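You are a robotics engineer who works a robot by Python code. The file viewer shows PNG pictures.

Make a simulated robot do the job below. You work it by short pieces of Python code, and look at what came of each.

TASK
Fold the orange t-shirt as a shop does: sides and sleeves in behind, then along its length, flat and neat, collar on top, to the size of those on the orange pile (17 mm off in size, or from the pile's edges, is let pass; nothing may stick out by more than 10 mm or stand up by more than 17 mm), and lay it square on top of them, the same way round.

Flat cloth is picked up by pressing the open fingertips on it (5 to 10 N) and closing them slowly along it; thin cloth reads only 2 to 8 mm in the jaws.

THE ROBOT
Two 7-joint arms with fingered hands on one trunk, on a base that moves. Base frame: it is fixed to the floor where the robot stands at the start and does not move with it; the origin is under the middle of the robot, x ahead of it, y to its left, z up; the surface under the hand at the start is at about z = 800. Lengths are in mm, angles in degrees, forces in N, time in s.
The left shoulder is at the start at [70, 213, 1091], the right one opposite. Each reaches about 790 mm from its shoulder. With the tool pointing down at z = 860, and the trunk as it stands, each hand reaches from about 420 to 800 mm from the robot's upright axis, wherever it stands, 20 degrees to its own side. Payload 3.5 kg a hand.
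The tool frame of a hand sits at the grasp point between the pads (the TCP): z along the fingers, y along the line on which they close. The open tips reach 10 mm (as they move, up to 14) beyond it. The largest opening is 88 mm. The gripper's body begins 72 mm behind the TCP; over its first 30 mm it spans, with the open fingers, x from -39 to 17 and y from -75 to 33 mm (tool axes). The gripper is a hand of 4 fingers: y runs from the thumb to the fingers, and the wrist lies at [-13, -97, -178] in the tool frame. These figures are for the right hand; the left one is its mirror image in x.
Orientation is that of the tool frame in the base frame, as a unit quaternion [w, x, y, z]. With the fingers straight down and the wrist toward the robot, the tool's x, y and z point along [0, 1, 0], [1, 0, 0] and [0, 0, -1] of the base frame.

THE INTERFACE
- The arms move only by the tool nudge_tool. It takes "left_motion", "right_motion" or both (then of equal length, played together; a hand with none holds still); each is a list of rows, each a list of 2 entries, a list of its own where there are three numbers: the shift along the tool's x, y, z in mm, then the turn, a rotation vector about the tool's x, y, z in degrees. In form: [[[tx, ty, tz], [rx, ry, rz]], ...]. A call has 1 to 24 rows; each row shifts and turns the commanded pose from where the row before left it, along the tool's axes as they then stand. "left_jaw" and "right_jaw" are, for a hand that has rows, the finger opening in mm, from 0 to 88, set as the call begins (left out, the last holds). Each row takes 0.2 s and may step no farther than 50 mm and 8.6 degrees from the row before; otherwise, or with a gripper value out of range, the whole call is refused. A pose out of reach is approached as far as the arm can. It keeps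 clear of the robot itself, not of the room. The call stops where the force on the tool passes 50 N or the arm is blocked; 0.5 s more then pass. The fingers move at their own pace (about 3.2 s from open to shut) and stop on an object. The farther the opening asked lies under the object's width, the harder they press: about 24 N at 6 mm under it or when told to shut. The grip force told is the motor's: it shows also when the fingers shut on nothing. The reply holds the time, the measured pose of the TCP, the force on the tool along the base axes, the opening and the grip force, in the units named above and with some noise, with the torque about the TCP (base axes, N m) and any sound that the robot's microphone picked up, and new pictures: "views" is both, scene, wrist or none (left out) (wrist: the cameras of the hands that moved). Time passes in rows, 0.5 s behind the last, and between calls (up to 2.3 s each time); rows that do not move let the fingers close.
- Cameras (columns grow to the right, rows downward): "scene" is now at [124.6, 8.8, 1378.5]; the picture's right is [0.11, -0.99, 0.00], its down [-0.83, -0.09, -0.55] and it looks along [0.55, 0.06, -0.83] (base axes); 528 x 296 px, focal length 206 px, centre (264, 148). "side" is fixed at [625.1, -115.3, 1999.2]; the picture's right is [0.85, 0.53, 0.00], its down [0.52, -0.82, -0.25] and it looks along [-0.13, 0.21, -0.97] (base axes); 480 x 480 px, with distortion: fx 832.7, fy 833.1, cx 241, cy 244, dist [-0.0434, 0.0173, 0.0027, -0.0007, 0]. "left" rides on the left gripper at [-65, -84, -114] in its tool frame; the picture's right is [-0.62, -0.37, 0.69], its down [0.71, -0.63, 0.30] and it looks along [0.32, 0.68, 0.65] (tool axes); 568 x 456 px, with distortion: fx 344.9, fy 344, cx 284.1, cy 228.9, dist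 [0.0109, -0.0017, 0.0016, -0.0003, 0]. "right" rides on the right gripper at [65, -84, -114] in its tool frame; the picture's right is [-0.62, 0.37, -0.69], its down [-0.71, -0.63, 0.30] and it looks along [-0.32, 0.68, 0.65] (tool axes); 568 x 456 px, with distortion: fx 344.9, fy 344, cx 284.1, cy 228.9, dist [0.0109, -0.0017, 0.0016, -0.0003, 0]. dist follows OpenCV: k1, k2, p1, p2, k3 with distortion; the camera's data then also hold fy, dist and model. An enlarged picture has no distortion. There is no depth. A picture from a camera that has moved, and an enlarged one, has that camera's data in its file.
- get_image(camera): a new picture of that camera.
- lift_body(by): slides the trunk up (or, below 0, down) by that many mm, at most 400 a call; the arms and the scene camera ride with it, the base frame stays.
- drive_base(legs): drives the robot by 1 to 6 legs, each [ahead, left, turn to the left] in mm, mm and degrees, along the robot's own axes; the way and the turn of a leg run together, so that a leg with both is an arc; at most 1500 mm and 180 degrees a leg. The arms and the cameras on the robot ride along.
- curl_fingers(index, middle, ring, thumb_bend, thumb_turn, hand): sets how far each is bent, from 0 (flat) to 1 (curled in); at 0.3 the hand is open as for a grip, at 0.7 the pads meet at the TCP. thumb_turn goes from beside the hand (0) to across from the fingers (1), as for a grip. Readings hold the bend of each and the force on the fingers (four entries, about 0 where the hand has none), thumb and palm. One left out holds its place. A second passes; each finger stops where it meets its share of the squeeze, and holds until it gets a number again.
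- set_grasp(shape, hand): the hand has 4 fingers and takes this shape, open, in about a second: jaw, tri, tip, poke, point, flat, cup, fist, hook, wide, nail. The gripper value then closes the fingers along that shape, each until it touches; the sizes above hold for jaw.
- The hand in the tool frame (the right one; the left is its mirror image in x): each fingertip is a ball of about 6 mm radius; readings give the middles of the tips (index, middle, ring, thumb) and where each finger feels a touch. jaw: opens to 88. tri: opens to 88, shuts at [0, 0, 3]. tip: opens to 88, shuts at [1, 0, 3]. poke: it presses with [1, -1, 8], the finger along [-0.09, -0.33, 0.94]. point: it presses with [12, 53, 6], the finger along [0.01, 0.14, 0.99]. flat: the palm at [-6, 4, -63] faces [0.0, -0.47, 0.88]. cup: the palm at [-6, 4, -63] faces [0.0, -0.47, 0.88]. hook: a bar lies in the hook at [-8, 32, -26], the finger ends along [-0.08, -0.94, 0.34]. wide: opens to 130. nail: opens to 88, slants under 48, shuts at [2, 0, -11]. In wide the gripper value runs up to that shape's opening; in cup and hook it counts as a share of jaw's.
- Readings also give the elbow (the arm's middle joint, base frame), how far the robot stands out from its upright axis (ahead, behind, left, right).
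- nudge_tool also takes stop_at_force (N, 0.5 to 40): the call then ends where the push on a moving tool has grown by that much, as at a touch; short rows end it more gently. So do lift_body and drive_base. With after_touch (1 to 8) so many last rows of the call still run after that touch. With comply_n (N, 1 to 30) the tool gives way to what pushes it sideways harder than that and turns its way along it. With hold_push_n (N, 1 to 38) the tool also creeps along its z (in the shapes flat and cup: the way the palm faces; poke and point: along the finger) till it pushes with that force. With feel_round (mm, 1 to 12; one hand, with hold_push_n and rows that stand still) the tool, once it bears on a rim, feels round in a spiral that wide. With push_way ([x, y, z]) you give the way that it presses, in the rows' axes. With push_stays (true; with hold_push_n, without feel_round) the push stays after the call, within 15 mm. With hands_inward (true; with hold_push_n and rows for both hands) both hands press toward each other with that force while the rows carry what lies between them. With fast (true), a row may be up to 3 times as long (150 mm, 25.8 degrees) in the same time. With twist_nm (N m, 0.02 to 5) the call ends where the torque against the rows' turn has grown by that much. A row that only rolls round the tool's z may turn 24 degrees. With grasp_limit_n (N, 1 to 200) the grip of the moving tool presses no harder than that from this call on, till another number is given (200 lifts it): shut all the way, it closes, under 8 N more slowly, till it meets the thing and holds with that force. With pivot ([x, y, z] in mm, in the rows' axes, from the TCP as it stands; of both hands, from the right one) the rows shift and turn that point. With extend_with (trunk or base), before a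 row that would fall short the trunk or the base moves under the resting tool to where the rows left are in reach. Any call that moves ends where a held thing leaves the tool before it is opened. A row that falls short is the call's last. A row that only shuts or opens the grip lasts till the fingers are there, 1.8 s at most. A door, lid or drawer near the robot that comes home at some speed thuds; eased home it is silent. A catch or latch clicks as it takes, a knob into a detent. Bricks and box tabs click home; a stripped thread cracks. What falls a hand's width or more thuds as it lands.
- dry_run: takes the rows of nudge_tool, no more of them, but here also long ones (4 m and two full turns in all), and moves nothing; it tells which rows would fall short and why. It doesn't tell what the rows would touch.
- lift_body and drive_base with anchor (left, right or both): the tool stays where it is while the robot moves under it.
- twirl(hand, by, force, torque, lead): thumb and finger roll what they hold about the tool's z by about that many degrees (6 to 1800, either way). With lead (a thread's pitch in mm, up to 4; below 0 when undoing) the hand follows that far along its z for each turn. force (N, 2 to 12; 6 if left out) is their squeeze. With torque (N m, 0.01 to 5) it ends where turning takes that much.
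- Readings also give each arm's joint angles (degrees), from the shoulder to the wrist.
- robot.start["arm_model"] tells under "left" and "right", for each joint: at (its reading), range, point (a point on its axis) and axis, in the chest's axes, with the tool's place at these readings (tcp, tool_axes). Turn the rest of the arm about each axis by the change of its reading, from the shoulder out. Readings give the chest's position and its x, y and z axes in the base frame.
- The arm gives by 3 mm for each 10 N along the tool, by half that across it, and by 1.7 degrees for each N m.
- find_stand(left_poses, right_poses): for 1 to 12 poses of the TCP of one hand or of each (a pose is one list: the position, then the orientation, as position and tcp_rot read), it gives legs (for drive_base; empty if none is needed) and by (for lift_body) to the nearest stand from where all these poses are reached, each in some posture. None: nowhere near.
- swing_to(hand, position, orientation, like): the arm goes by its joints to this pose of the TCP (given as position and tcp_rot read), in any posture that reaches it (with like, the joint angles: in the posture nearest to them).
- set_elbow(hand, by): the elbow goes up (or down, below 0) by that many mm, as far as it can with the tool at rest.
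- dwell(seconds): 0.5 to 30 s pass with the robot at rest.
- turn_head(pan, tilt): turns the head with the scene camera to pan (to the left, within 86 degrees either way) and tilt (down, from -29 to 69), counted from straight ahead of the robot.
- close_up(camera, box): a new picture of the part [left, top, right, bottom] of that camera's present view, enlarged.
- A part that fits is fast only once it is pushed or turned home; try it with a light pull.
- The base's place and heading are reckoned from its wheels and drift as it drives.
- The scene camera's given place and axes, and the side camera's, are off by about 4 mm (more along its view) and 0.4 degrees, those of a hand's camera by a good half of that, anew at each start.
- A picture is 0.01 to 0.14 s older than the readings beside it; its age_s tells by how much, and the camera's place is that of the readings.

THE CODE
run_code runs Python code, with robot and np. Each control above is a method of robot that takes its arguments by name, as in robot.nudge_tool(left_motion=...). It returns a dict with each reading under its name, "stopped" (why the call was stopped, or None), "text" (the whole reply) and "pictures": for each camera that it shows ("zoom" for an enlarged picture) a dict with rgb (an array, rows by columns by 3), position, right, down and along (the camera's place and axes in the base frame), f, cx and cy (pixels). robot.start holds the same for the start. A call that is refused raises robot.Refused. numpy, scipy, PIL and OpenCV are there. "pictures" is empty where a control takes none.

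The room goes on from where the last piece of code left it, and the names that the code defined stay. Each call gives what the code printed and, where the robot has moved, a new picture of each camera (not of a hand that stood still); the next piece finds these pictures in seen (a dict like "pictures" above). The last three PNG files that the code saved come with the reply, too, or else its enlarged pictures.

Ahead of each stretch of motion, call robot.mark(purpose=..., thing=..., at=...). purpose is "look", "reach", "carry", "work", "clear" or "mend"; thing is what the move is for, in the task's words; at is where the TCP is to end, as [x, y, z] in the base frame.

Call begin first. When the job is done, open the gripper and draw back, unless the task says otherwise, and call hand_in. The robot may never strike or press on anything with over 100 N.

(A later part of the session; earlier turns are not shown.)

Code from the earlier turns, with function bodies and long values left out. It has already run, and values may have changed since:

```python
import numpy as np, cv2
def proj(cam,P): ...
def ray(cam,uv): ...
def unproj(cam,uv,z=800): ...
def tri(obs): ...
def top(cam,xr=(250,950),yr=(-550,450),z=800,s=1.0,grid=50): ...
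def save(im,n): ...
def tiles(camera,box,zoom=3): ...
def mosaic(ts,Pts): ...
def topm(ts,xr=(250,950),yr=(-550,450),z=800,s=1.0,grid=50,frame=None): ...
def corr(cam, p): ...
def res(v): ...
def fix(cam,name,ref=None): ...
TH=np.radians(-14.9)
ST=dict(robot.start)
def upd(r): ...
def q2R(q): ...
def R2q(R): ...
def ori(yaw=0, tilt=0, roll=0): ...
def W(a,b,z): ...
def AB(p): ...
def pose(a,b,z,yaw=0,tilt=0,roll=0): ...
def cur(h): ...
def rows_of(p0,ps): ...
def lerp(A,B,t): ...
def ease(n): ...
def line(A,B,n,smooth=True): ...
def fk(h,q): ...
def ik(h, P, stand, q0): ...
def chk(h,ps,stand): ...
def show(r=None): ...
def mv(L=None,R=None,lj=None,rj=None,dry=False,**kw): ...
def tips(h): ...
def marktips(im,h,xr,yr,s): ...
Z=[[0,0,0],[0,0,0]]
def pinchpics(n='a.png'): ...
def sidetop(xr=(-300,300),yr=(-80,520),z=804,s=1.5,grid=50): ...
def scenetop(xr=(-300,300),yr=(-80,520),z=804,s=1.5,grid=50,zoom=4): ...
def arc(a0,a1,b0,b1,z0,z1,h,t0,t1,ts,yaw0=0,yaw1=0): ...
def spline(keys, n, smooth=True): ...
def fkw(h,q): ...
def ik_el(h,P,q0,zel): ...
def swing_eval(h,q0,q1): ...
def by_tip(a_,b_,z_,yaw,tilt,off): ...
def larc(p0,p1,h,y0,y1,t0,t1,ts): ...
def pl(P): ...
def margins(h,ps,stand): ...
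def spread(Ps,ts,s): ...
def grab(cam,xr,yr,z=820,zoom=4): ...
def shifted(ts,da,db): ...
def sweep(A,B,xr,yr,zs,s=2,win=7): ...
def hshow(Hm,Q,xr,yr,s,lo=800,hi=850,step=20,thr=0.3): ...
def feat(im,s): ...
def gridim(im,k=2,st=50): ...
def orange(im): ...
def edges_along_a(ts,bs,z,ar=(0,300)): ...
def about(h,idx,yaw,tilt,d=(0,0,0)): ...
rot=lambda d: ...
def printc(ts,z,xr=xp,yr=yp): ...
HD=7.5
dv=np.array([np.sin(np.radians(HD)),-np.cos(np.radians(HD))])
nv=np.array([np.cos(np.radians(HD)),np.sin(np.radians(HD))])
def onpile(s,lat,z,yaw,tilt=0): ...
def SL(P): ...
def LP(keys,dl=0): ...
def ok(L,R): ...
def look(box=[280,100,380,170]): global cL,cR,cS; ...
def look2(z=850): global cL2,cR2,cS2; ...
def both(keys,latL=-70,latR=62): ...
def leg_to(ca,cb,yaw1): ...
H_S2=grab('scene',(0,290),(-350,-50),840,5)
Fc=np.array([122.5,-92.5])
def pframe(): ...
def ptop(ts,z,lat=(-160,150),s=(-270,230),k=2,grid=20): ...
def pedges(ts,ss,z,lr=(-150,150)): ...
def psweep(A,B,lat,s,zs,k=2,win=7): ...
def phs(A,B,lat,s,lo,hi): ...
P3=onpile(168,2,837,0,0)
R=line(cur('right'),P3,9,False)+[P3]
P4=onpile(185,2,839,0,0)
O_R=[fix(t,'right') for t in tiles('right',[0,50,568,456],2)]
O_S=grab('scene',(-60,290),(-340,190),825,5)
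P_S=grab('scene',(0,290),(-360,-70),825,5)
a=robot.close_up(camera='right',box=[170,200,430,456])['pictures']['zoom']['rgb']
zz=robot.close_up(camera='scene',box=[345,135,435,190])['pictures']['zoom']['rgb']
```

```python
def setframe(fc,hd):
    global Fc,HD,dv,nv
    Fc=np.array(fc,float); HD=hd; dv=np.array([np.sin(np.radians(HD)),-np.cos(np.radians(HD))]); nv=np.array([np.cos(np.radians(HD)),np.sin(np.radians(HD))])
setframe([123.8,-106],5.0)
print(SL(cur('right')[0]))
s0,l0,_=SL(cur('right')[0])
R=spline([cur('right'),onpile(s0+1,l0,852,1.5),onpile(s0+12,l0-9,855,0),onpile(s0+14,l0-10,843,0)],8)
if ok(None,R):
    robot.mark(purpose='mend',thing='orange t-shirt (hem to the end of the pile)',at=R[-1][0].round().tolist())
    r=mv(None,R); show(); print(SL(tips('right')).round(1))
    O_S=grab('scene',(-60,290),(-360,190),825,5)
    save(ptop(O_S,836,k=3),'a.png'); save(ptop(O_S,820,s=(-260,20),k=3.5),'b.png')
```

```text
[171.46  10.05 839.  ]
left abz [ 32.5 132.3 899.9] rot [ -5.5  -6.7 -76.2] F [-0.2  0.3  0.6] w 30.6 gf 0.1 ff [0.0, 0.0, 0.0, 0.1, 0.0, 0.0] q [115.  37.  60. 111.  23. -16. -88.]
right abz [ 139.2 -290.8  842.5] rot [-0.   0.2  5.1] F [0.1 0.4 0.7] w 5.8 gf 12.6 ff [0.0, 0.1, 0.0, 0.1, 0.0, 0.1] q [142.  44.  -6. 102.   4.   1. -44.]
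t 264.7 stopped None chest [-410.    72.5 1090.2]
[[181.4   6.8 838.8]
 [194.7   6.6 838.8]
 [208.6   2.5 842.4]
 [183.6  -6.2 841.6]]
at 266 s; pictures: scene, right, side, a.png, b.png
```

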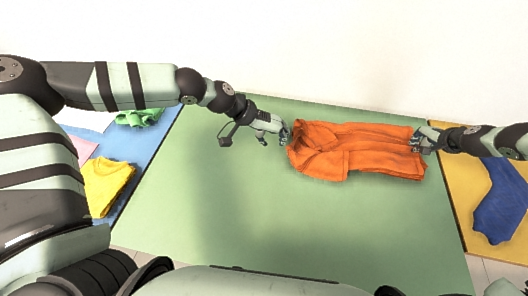

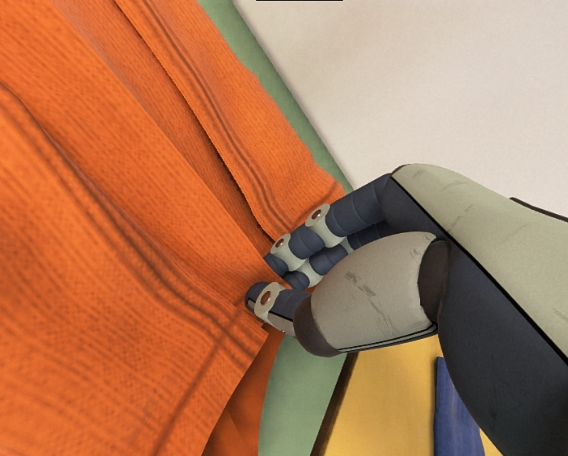

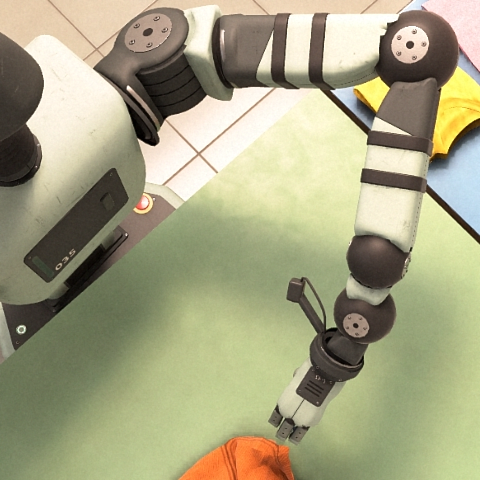

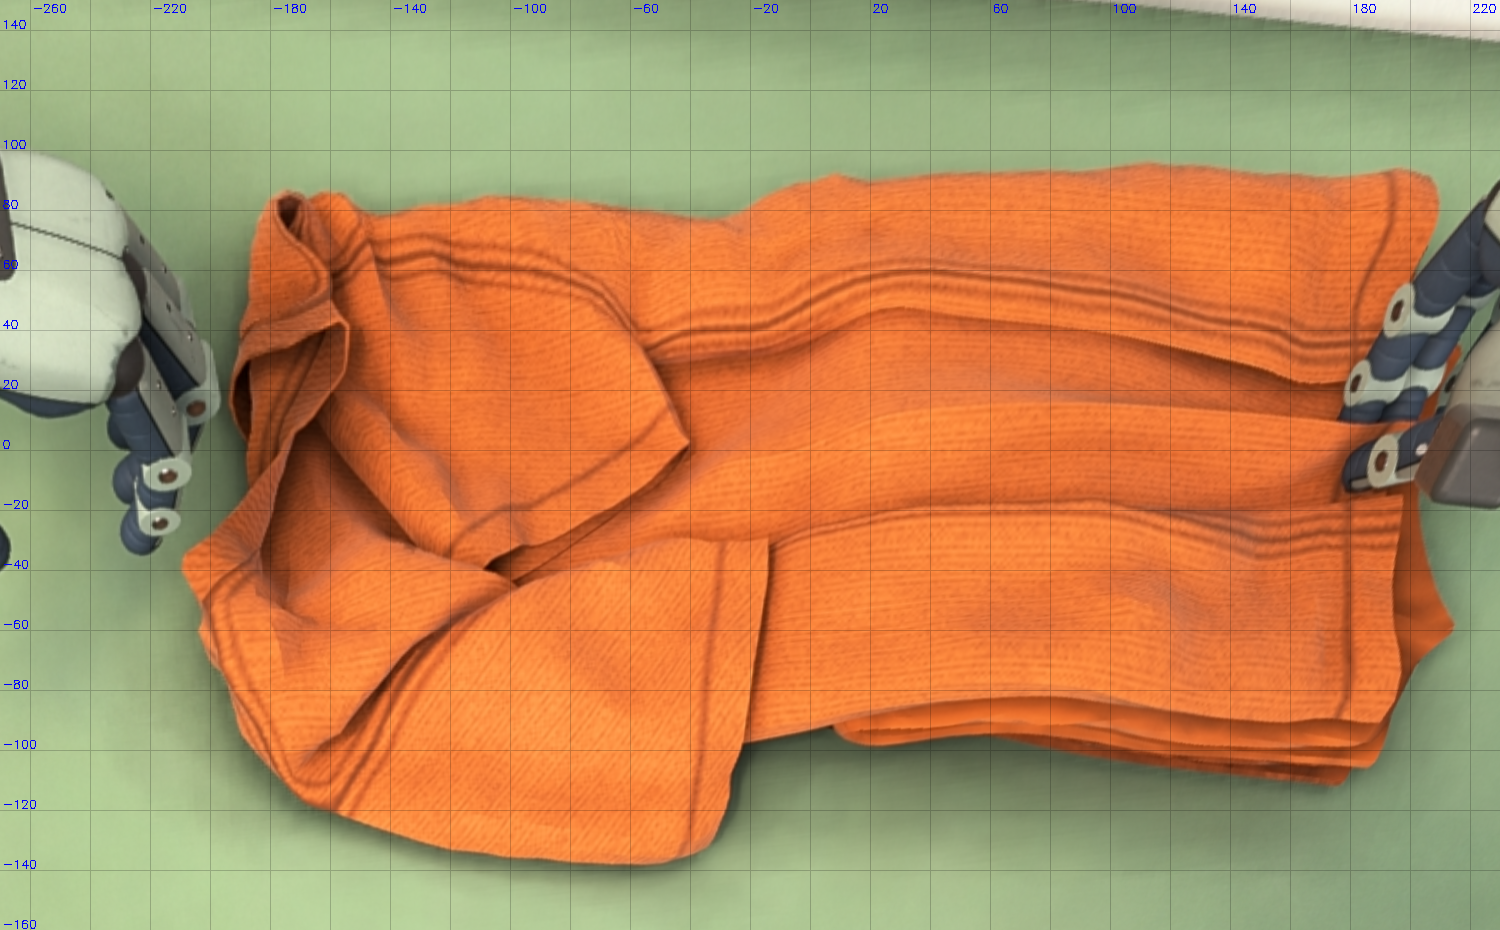

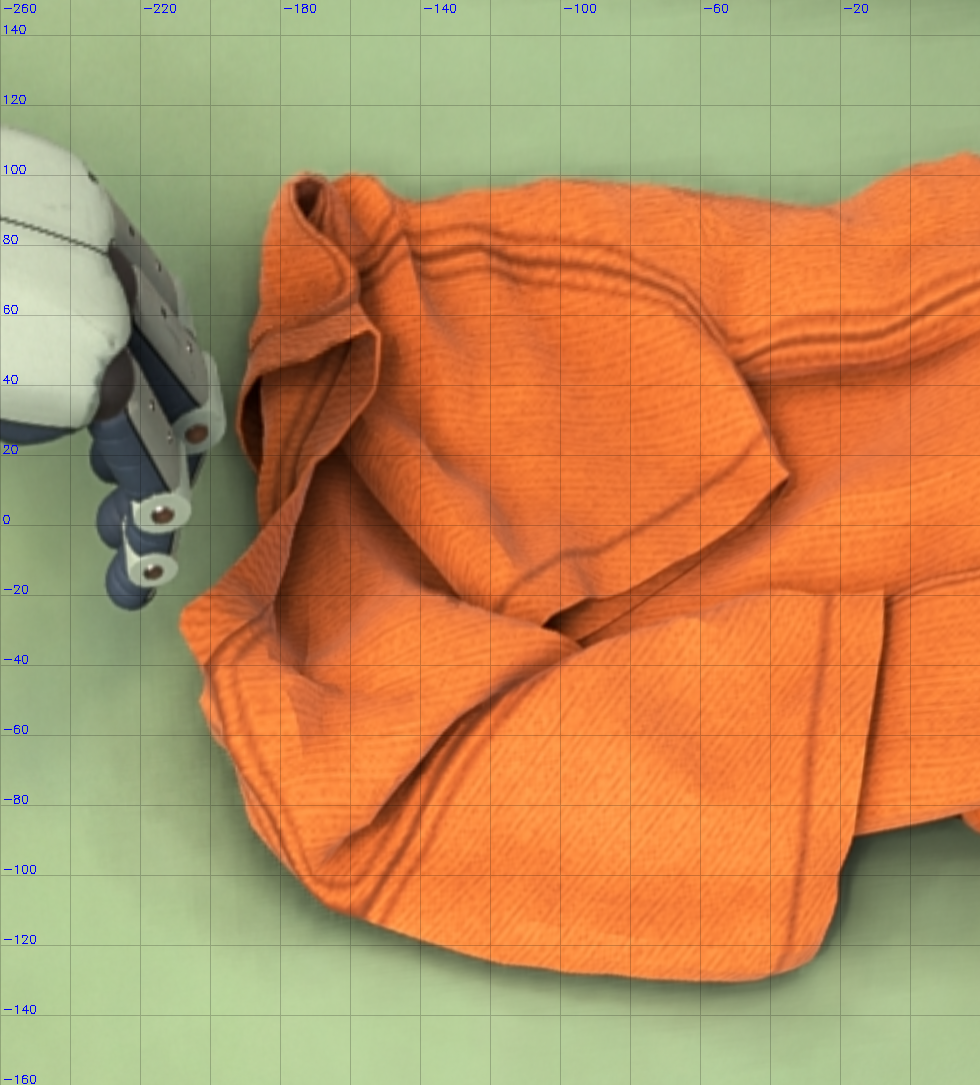

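```python
def tip_on(s,lat,z,yaw,tilt,off):
    p=Fc+s*dv+lat*nv; return by_tip(p[0],p[1],z,yaw+HD,tilt,off)
offL=[9,36,3]
K=[tip_on(-150,45,880,-80,-5,offL),tip_on(-133,55,845,-80,-10,offL),tip_on(-136,55,823,-80,-10,offL)]
L1=spline([cur('left')]+K,11)
K2=[tip_on(-180,55,821,-80,-10,offL),tip_on(-210,55,811,-80,-10,offL),tip_on(-240,55,806.5,-80,-10,offL)]
L2=spline([L1[-1]]+K2,12)
if ok(L1+L2,None):
    robot.mark(purpose='mend',thing='orange t-shirt (sweep the collar flat)',at=L2[-1][0].round().tolist())
    r=mv(L1+L2,None,lj=60,stop_at_force=None) if False else mv(L1+L2,None,lj=60); show(); print(SL(tips('left')).round(1))
    O_S=grab('scene',(-60,290),(-360,190),825,5)
    save(ptop(O_S,836,k=3),'a.png'); save(ptop(O_S,815,s=(-280,20),k=3.5),'b.png')
```

```text
left abz [140.5 168.6 815.3] rot [  6.4   8.5 -75.1] F [-0.4 -0.3  0.4] w 61.6 gf 0.1 ff [0.0, 0.0, 0.0, 0.0, 0.1, 0.0] q [106.  13.  49.  72.  28. -32. -95.]
right abz [ 139.6 -291.5  842.4] rot [-0.   0.2  5.1] F [0.2 1.  0.4] w 5.8 gf 11.7 ff [0.0, 0.0, 0.0, 0.0, 0.0, 0.0] q [142.  44.  -6. 102.   4.   1. -44.]
t 274.0 stopped None chest [-409.8   72.1 1091.2]
[[-237.4   41.   805.4]
 [-239.8   56.   806.2]
 [-240.7   69.3  809.4]
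 [-308.2   34.2  818.9]]
at 274 s; pictures: scene, left, side, a.png, b.png
```

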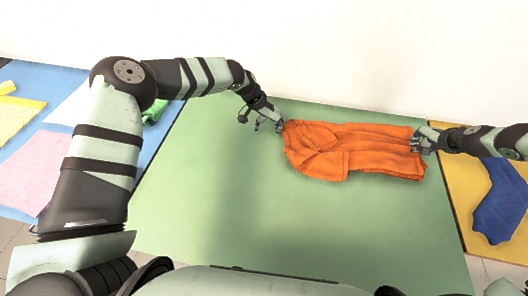

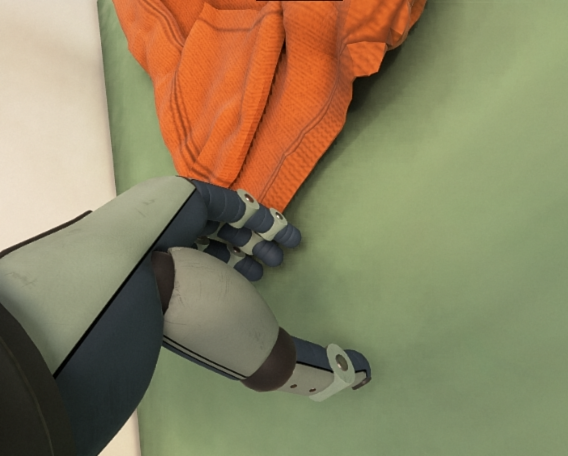

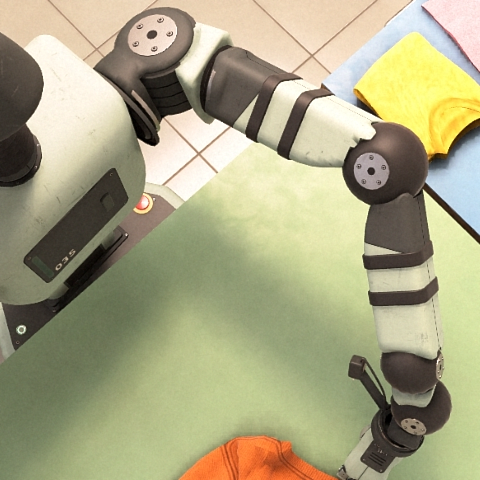

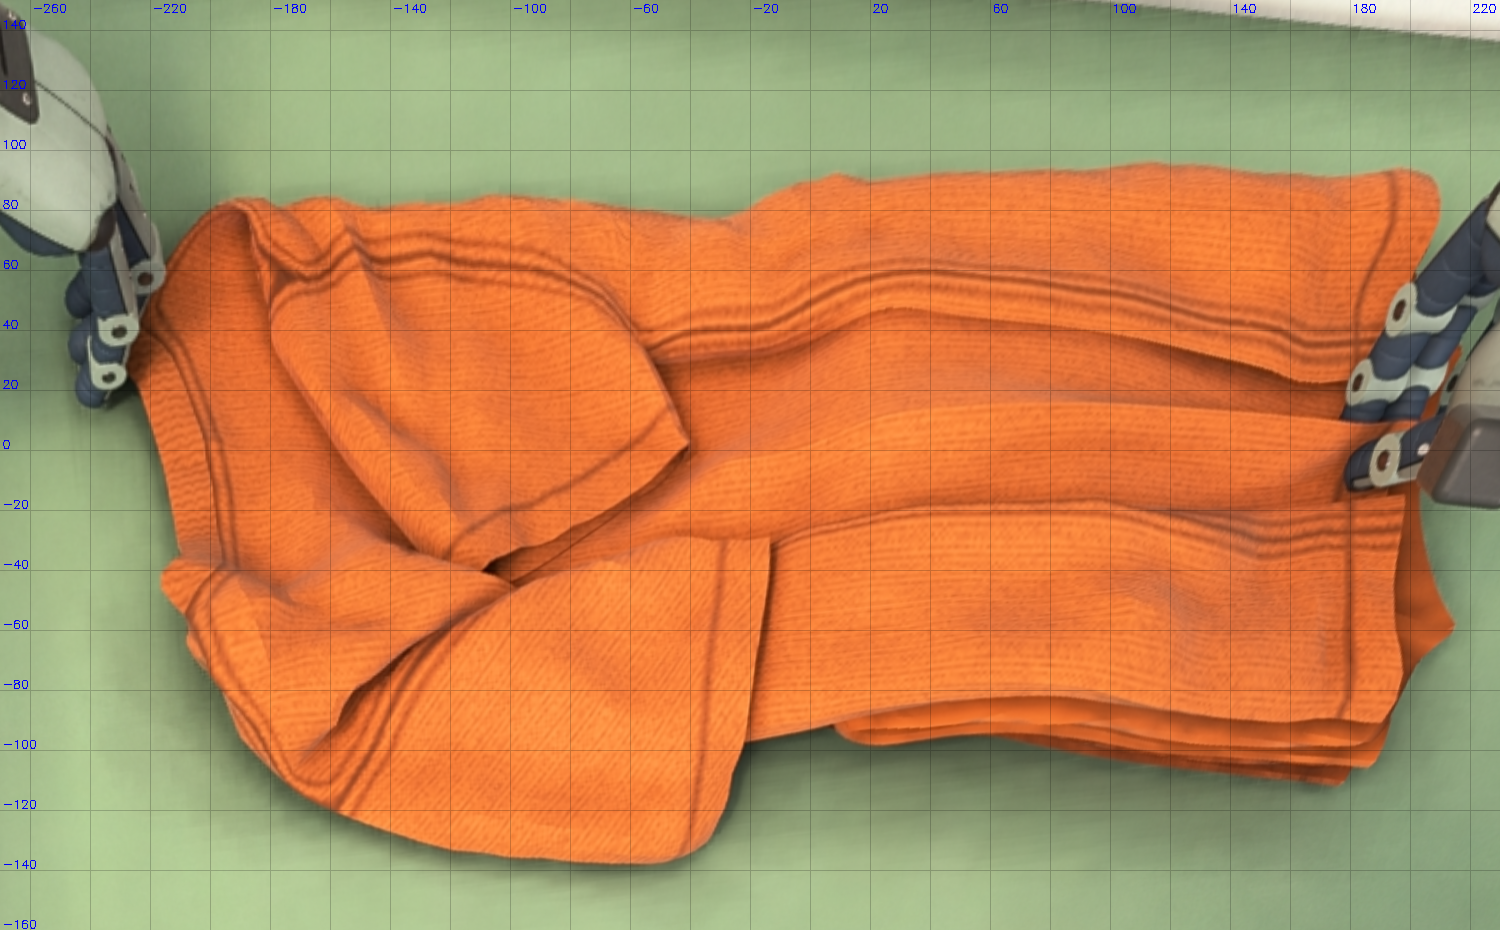

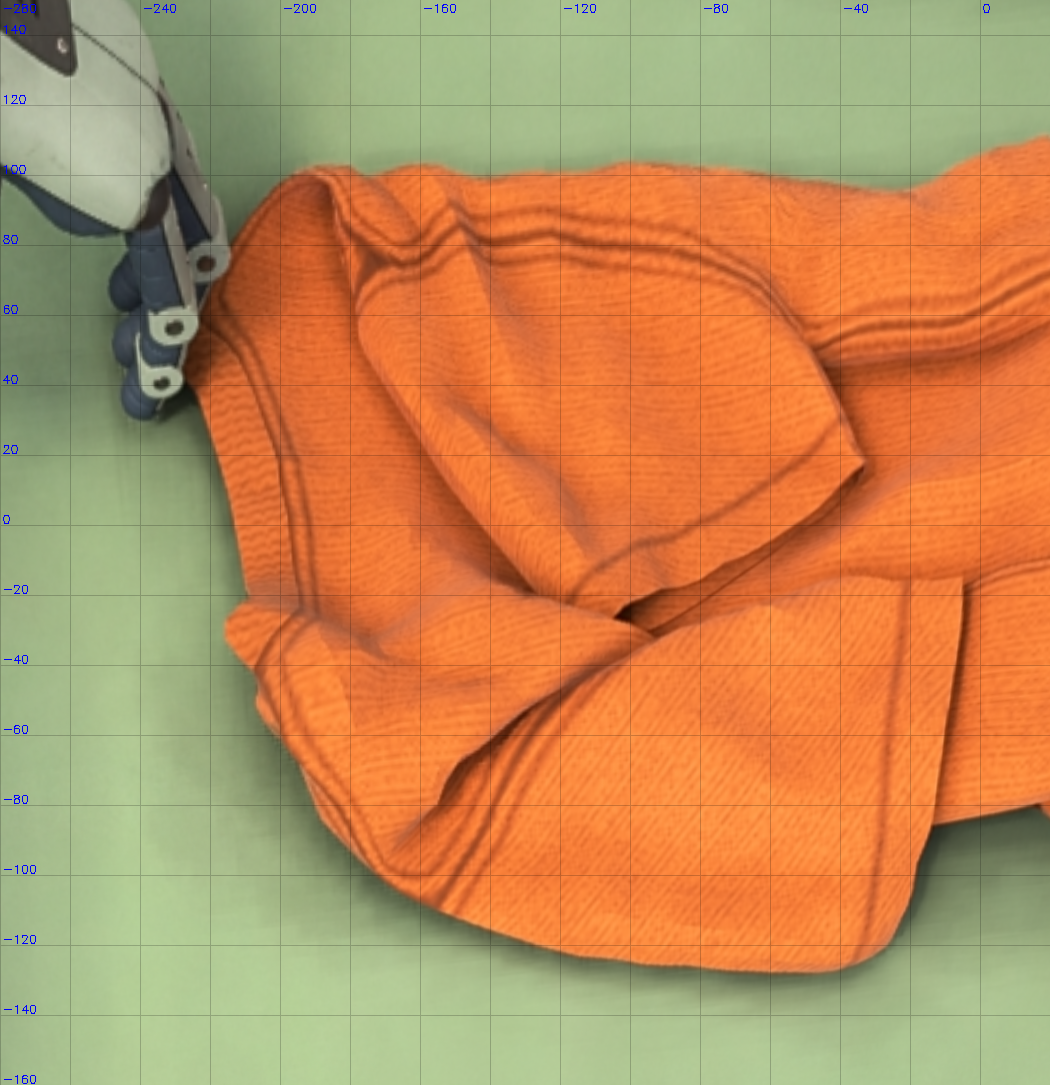

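```python
B=cur('right')
R=[B]*4+spline([B,onpile(180,-5,885,0),onpile(60,-85,895,0,3),onpile(-45,-116,865,0,6),onpile(-52,-117,835,0,8)],16)
L=spline([cur('left'),onpile(-262,40,860,-75,-5),onpile(-200,25,890,-60,0),onpile(-175,20,890,-52,0)],20)
if ok(L,R):
    robot.mark(purpose='mend',thing='orange t-shirt (take the near sleeve)',at=onpile(-52,-117,810,0)[0].round().tolist())
    r=mv(L,R,lj=26,rj=28); show(); print(SL(tips('right')).round(1))
    O_S=grab('scene',(-60,290),(-360,190),825,5)
    O_L=[fix(t,'left') for t in tiles('left',[100,50,568,456],2)]
    O_R=[fix(t,'right') for t in tiles('right',[0,50,568,456],2)]
    save(ptop(O_S,836,k=3),'a.png'); save(np.hstack([ptop(c,812,s=(-260,20),k=2.2) for c in (O_S,O_L,O_R)]),'b.png')
```

```text
right hand would fall short: row 16, 17 (row 16: joint 4 at its end (1 is at the shoulder); short by 20.0 mm and 1.0 degrees; the last pose is in reach with the trunk moved by 50.0 mm; with extend_with the robot looks for a place from which the rows are in reach)
left fingertips at the last pose, as now bent (base frame): [[736.0, -151.0, 886.0], [748.0, -145.0, 887.0], [761.0, -139.0, 891.0], [706.0, -85.0, 887.0]]
right fingertips at the last pose, as now bent (base frame): [[578.0, -213.0, 83
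at 274 s; pictures: scene, side
```

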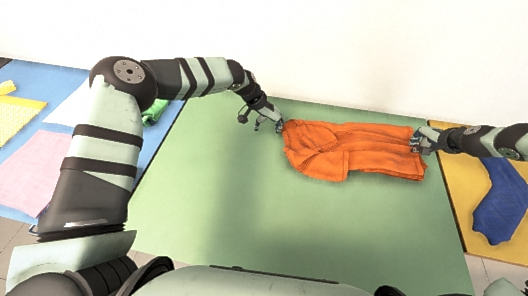

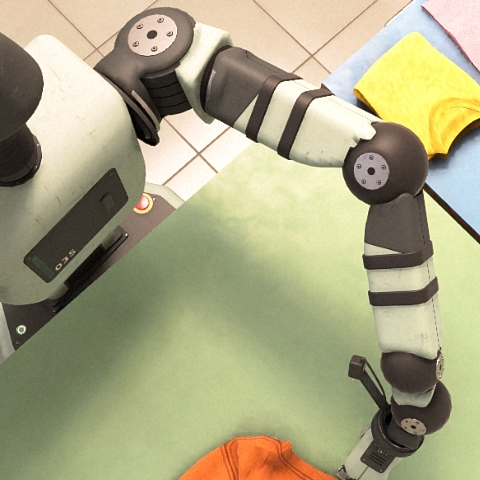

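```python
def stand():
    c=AB(ST['chest position']); return (c[0],c[1],ST['robot x, y, heading'][2]-np.degrees(TH),c[2])
for yaw,t in ((0,0),(25,0),(25,5),(40,0),(40,8)):
    print(yaw,t,margins('right',[onpile(60,-60,895,yaw*.6,t),onpile(-46,-116,865,yaw,t),onpile(-46,-116,806,yaw,t),onpile(-110,-150,925,yaw+10,t),onpile(-125,-60,965,50,0),onpile(-130,64,830,58,-15)],stand()))
```

```text
0 0 ['0/j2:31/el129', '7/j2:45/el140', '0/j2:45/el138', '23/j2:34/el140', '0/j2:47/el118', '0/j2:16/el66']
25 0 ['0/j2:36/el126', '0/j2:28/el140', '0/j2:29/el136', '14/j2:49/el140', '0/j2:46/el116', '0/j2:18/el60']
25 5 ['0/j2:40/el129', '5/j2:61/el140', '0/j2:63/el137', '24/j2:52/el140', '0/j2:45/el116', '0/j2:17/el58']
40 0 ['0/j2:38/el123', '0/j2:33/el136', '0/j2:34/el132', '3/j2:53/el140', '0/j2:44/el115', '0/j2:17/el57']
40 8 ['0/j2:44/el127', '0/j2:41/el138', '0/j2:43/el134', '13/j2:54/el140', '0/j2:44/el115', '0/j2:17/el57']
at 274 s; pictures: none, as the robot has not moved
```

```python
B=cur('right')
R=[B]*4+spline([B,onpile(180,-5,885,3),onpile(60,-70,895,22,0),onpile(-38,-113,862,35,0),onpile(-45,-116,835,35,0)],16)
L=spline([cur('left'),onpile(-262,40,860,-75,-5),onpile(-200,25,890,-60,0),onpile(-175,20,890,-52,0)],20)
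if ok(L,R):
    robot.mark(purpose='mend',thing='orange t-shirt (take the near sleeve)',at=onpile(-45,-116,810,0)[0].round().tolist())
    r=mv(L,R,lj=26,rj=28); show(); print(SL(tips('right')).round(1))
    O_S=grab('scene',(-60,290),(-360,190),825,5)
    O_L=[fix(t,'left') for t in tiles('left',[100,50,568,456],2)]
    O_R=[fix(t,'right') for t in tiles('right',[0,50,568,456],2)]
    save(ptop(O_S,836,k=3),'a.png'); save(np.hstack([ptop(c,812,s=(-260,20),k=2.2) for c in (O_S,O_L,O_R)]),'b.png')
```

```text
left abz [128.7  69.5 890.5] rot [  0.2   0.  -46.7] F [0.1 0.1 0.8] w 25.9 gf 0.1 ff [0.1, 0.1, 0.1, 0.1, 0.0, 0.0] q [112.  13.  64.  89.  36.  -4. -59.]
right abz [  5.4 -70.6 833.5] rot [-0.4 -0.1 39.5] F [0.1 0.1 0. ] w 28.2 gf 0.1 ff [0.0, 0.0, 0.1, 0.1, 0.0, 0.0] q [141.  33.   7. 136.  -1.  20. -57.]
t 278.5 stopped None chest [-409.9   72.3 1090.8]
[[ -60.9 -102.1  830.4]
 [ -49.7  -93.3  830.5]
 [ -37.7  -85.   833.3]
 [ -34.5 -131.3  831.9]]
at 278 s; pictures: scene, right, left, side, a.png, b.png
```

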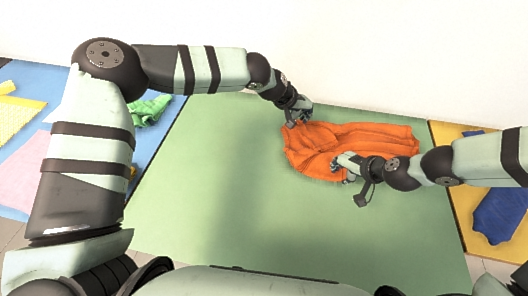

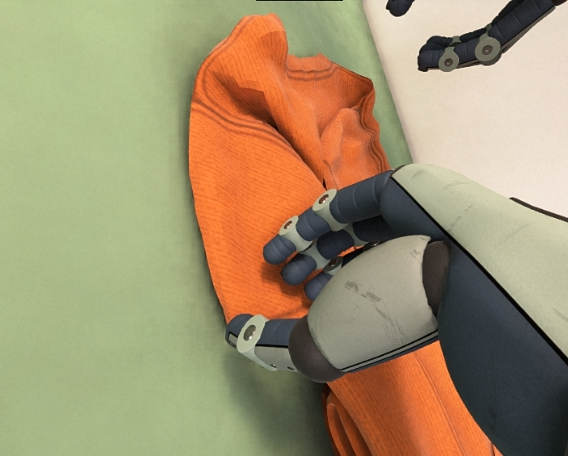

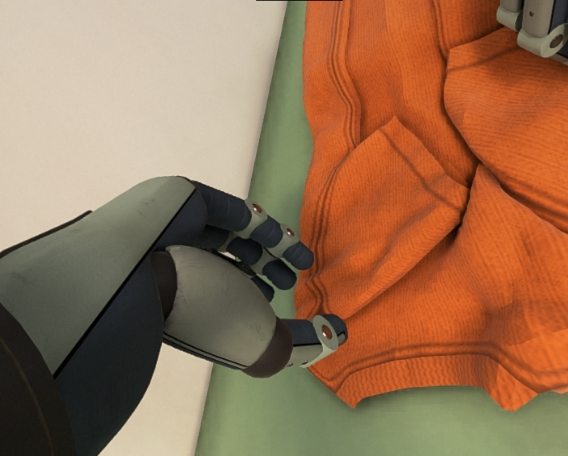

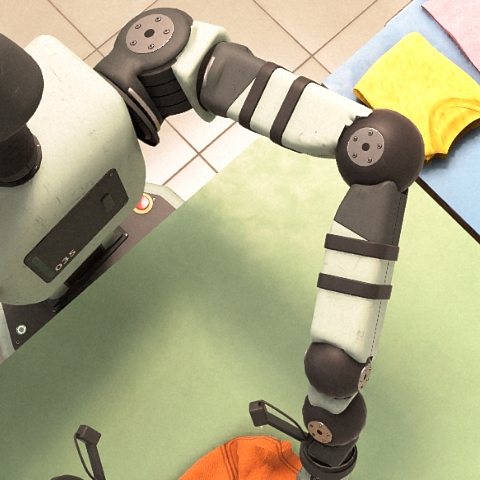

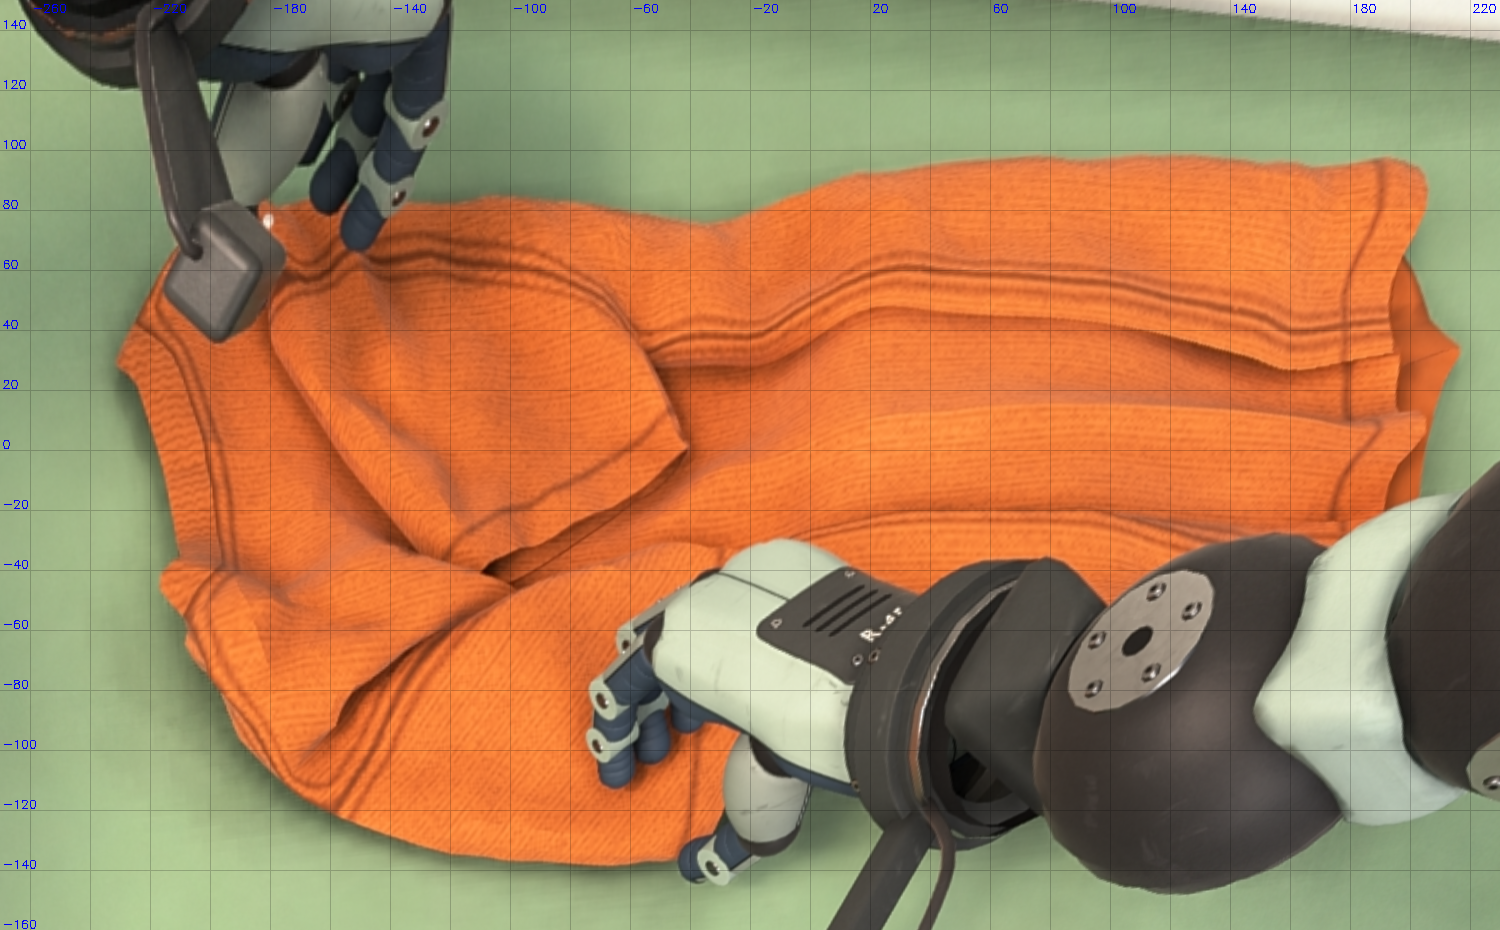

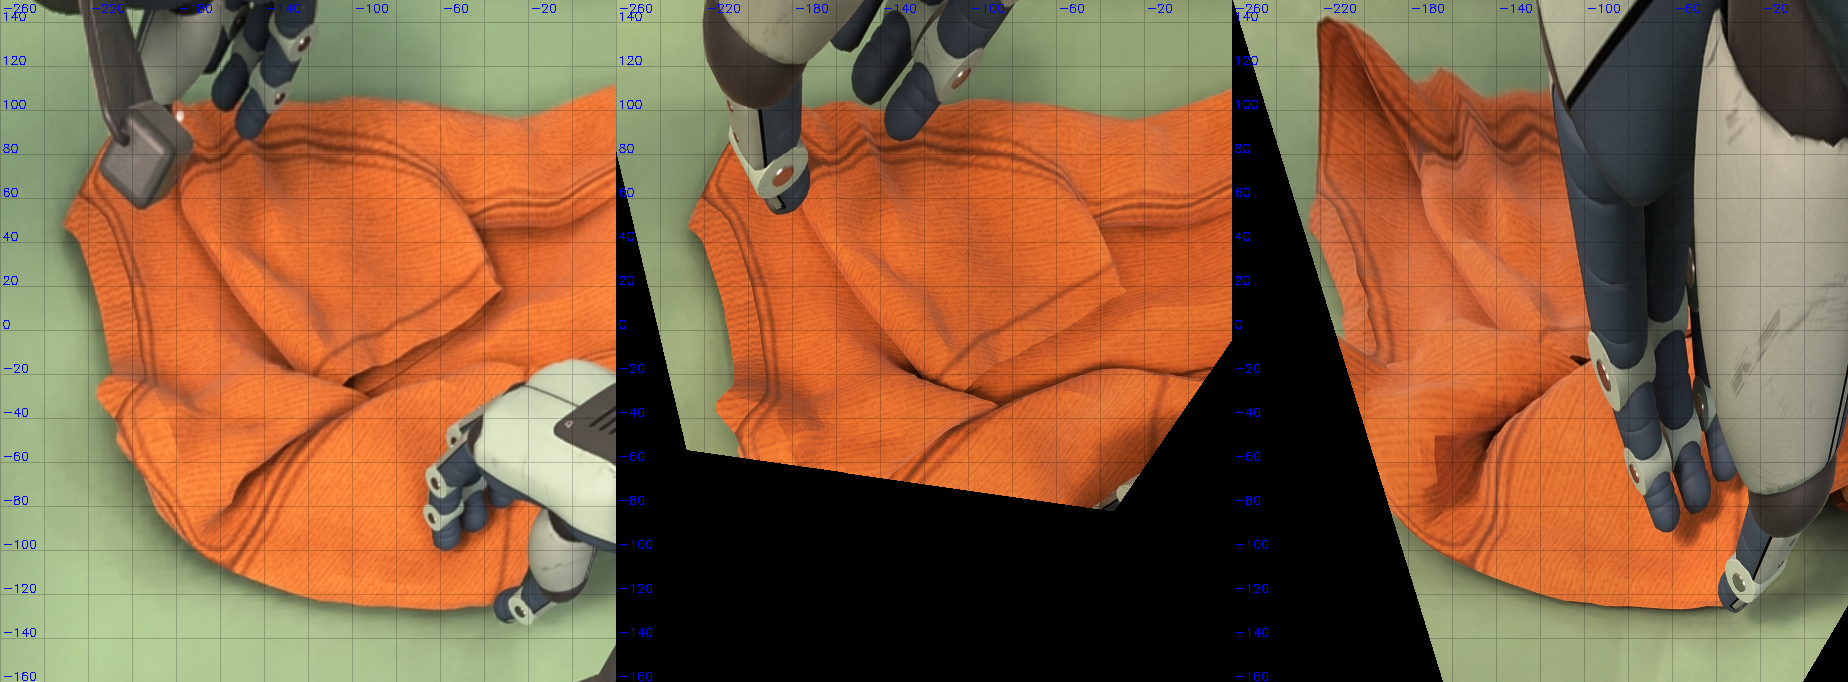

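```python
PR=onpile(-46,-120,810,35,0)
robot.mark(purpose='mend',thing='orange t-shirt (take the near sleeve)',at=PR[0].round().tolist())
r=mv(None,line(cur('right'),PR,4)+[PR]); show()
r=upd(robot.nudge_tool(right_motion=[Z]*3,hold_push_n=6)); print(SL(tips('right')).round(1),ST['right_gripper_width'])
r=upd(robot.nudge_tool(right_motion=[Z]*7,right_jaw=0,hold_push_n=6,grasp_limit_n=13)); show(); pinchpics('p.png')
```

```text
left abz [128.5  69.9 890.8] rot [  0.2   0.  -46.9] F [0.1 0.3 0.3] w 25.9 gf 0.0 ff [0.1, 0.0, 0.0, 0.1, 0.1, 0.0] q [112.  13.  64.  89.  36.  -4. -59.]
right abz [  1.  -70.  812.2] rot [ 0.2 -0.5 39.9] F [0.3 0.8 4.1] w 28.4 gf 0.0 ff [0.1, 0.1, 0.0, 0.0, 0.0, 0.1] q [136.  34.   7. 136.  -4.  23. -62.]
t 279.8 stopped None chest [-410.5   72.6 1090.9]
[[ -62.1 -106.8  808.9]
 [ -51.1  -97.6  809.2]
 [ -39.1  -89.2  811.9]
 [ -35.6 -135.5  810.3]] 28.5
left abz [128.3  69.9 890.8] rot [  0.2   0.  -46.9] F [0.  0.3 0.4] w 25.9 gf 0.0 ff [0.1, 0.0, 0.0, 0.1, 0.0, 0.0] q [112.  13.  64.  89.  36.  -4. -59.]
right abz [  1.1 -69.8 811.3] rot [ 0.2 -0.5 40.1] F [0.5 0.6 5.6] w 0.0 gf 13.0 ff [0.1, 0.0, 0.0, 0.1, 0.0, 0.0] q [135.  34.   7. 136.  -4.  24. -62.]
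t 284.3 stopped None chest [-410.6   72.7 1090.8]
at 284 s; pictures: scene, right, side, p.png
```

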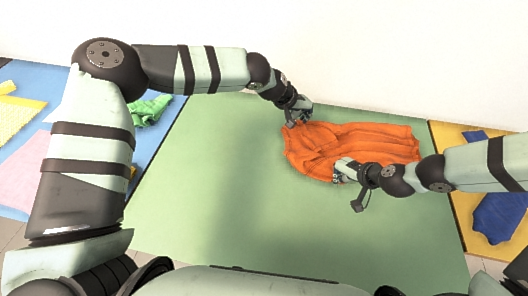

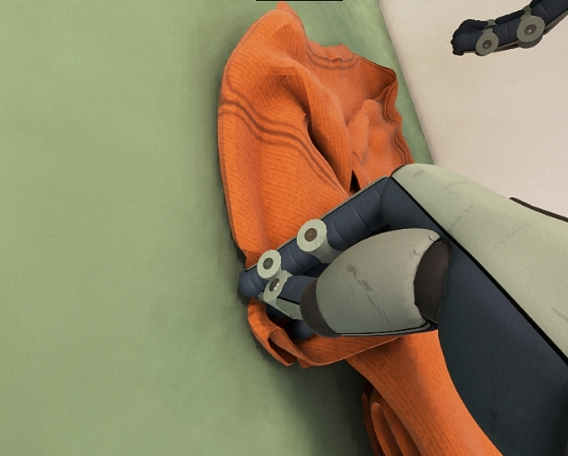

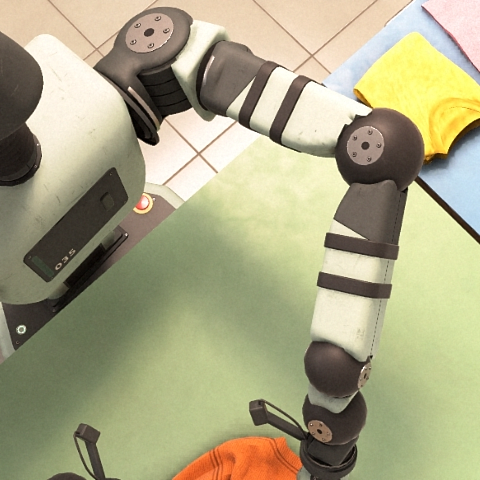

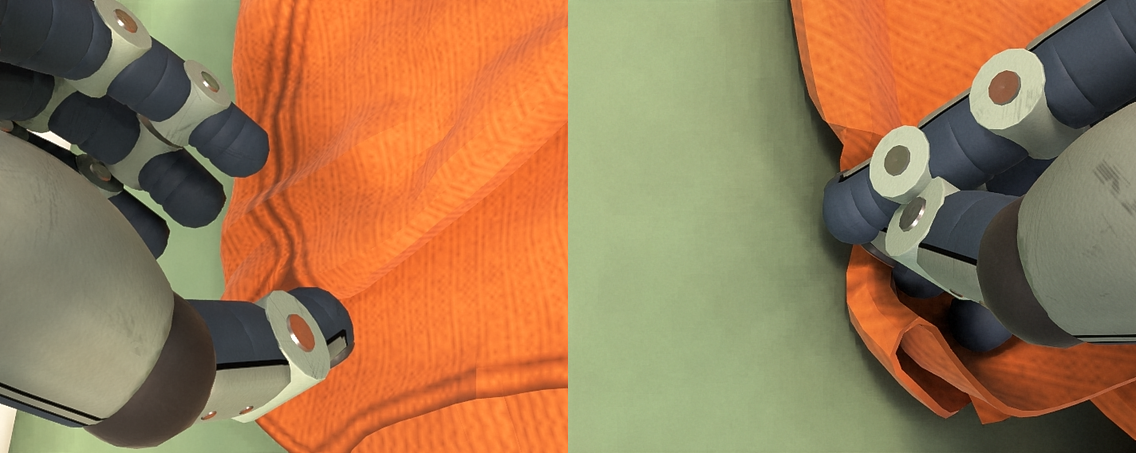

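```python
print(np.round(ST['right_fingertips'],1).tolist())
PR=onpile(-50,-120,842,37,0)
robot.mark(purpose='mend',thing='orange t-shirt (lift the near sleeve)',at=PR[0].round().tolist())
r=mv(None,line(cur('right'),PR,3)); show(); pinchpics('p.png')
O_S=grab('scene',(-60,290),(-360,190),825,5); O_R=[fix(t,'right') for t in tiles('right',[0,0,568,456],2)]
save(np.hstack([ptop(c,812,s=(-260,20),k=2.5) for c in (O_S,O_R)]),'b.png')
```

```text
[[8.0, -2.8, 1.3], [-9.3, -0.3, 2.6], [-23.1, -0.4, 0.5], [0.0, 1.2, 1.1]]
left abz [128.6  69.8 890.9] rot [  0.2   0.  -46.9] F [-0.2  0.   0.6] w 25.9 gf 0.0 ff [0.1, 0.0, 0.1, 0.1, 0.1, 0.0] q [112.  13.  64.  89.  36.  -4. -59.]
right abz [ -0.5 -67.4 839.6] rot [-0.1  0.2 42. ] F [0.1 0.1 0.1] w 0.0 gf 10.9 ff [0.0, 0.0, 0.1, 0.0, 0.0, 0.0] q [143.  33.   6. 137.  -1.  18. -59.]
t 285.5 stopped None chest [-410.2   72.5 1090.8]
at 287 s; pictures: scene, right, side, p.png, b.png
```

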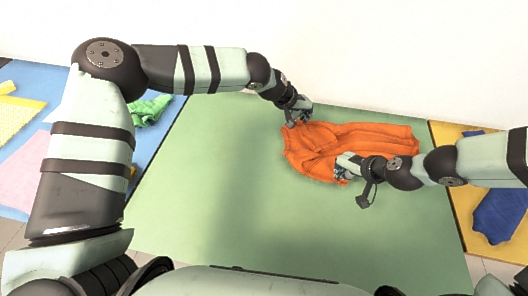

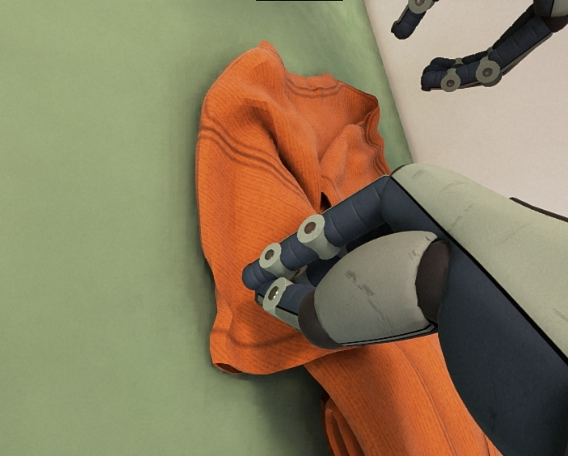

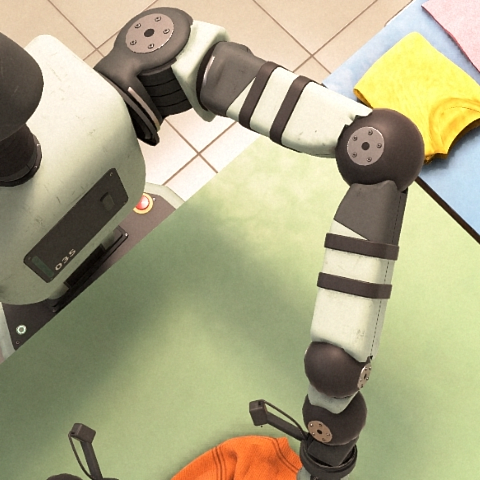

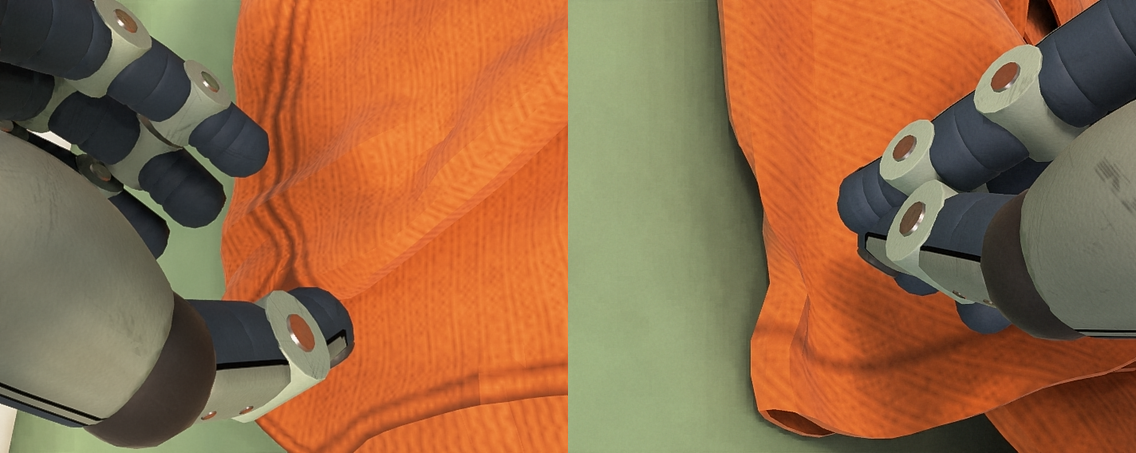

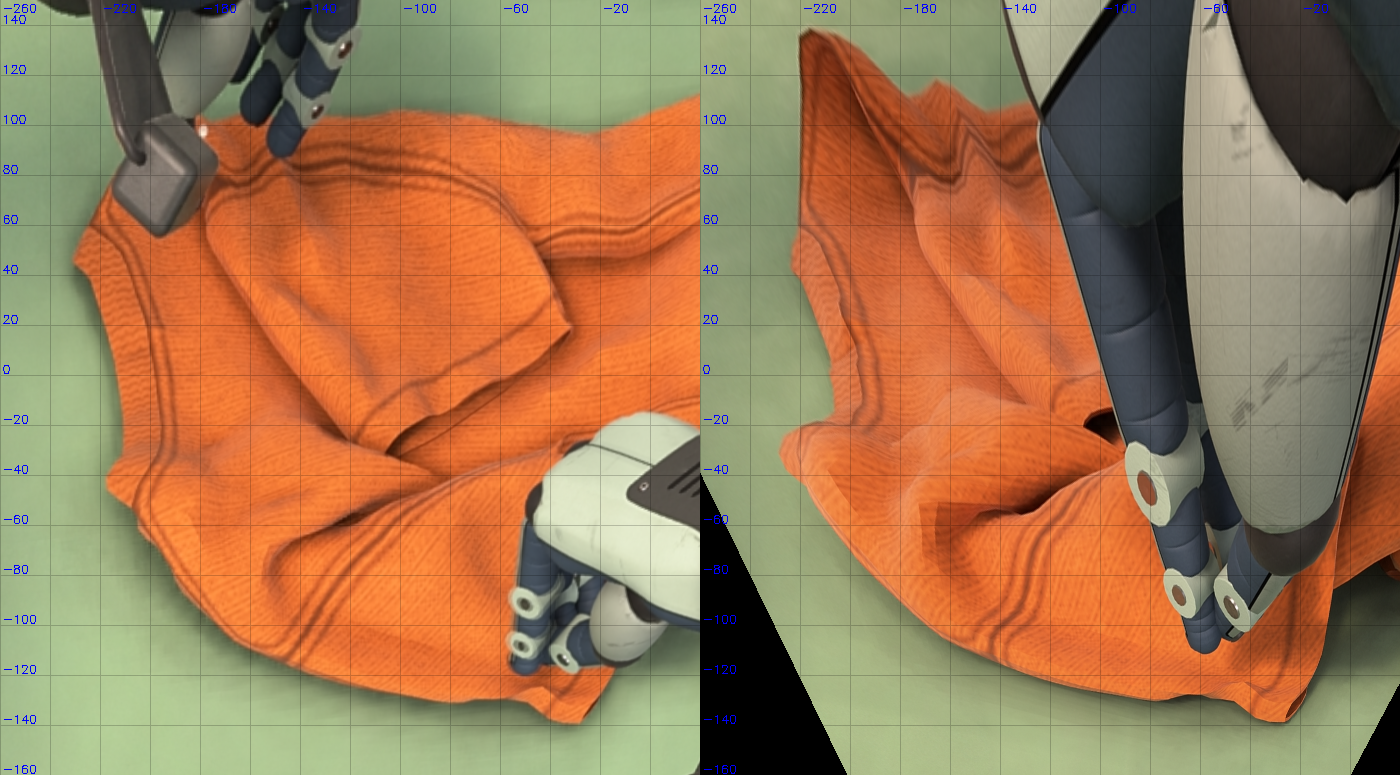

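```python
P1=onpile(-48,-118,836,70,2); PR=onpile(-48,-118,811,70,2)
R=line(cur('right'),P1,6,False)+line(P1,PR,4)+[PR]
if ok(None,R):
    robot.mark(purpose='mend',thing='orange t-shirt (take the near sleeve again)',at=PR[0].round().tolist())
    r=mv(None,R,rj=33); show()
    r=upd(robot.nudge_tool(right_motion=[Z]*3,hold_push_n=7)); print(SL(tips('right')).round(1),ST['right_gripper_width']); pinchpics('p.png')
```

```text
left abz [127.6  69.9 890.8] rot [  0.1  -0.1 -46.9] F [-0.2 -0.1  0.3] w 25.9 gf 0.0 ff [0.1, 0.0, 0.1, 0.0, 0.0, 0.0] q [112.  13.  64.  89.  36.  -4. -59.]
right abz [  1.8 -67.8 813.4] rot [ 1.4 -1.7 75.3] F [-0.  -0.2  5.9] w 32.5 gf 0.1 ff [0.0, 0.1, 0.1, 0.1, 0.1, 0.0] q [134.  36.   5. 123. -11.  -9. -93.]
t 289.3 stopped None chest [-411.    72.5 1091. ]
[[ -70.9 -115.7  810.1]
 [ -67.6 -102.6  810.8]
 [ -62.4  -88.6  811.8]
 [ -26.2 -125.7  809. ]] 33.2
at 290 s; pictures: scene, right, side, p.png
```

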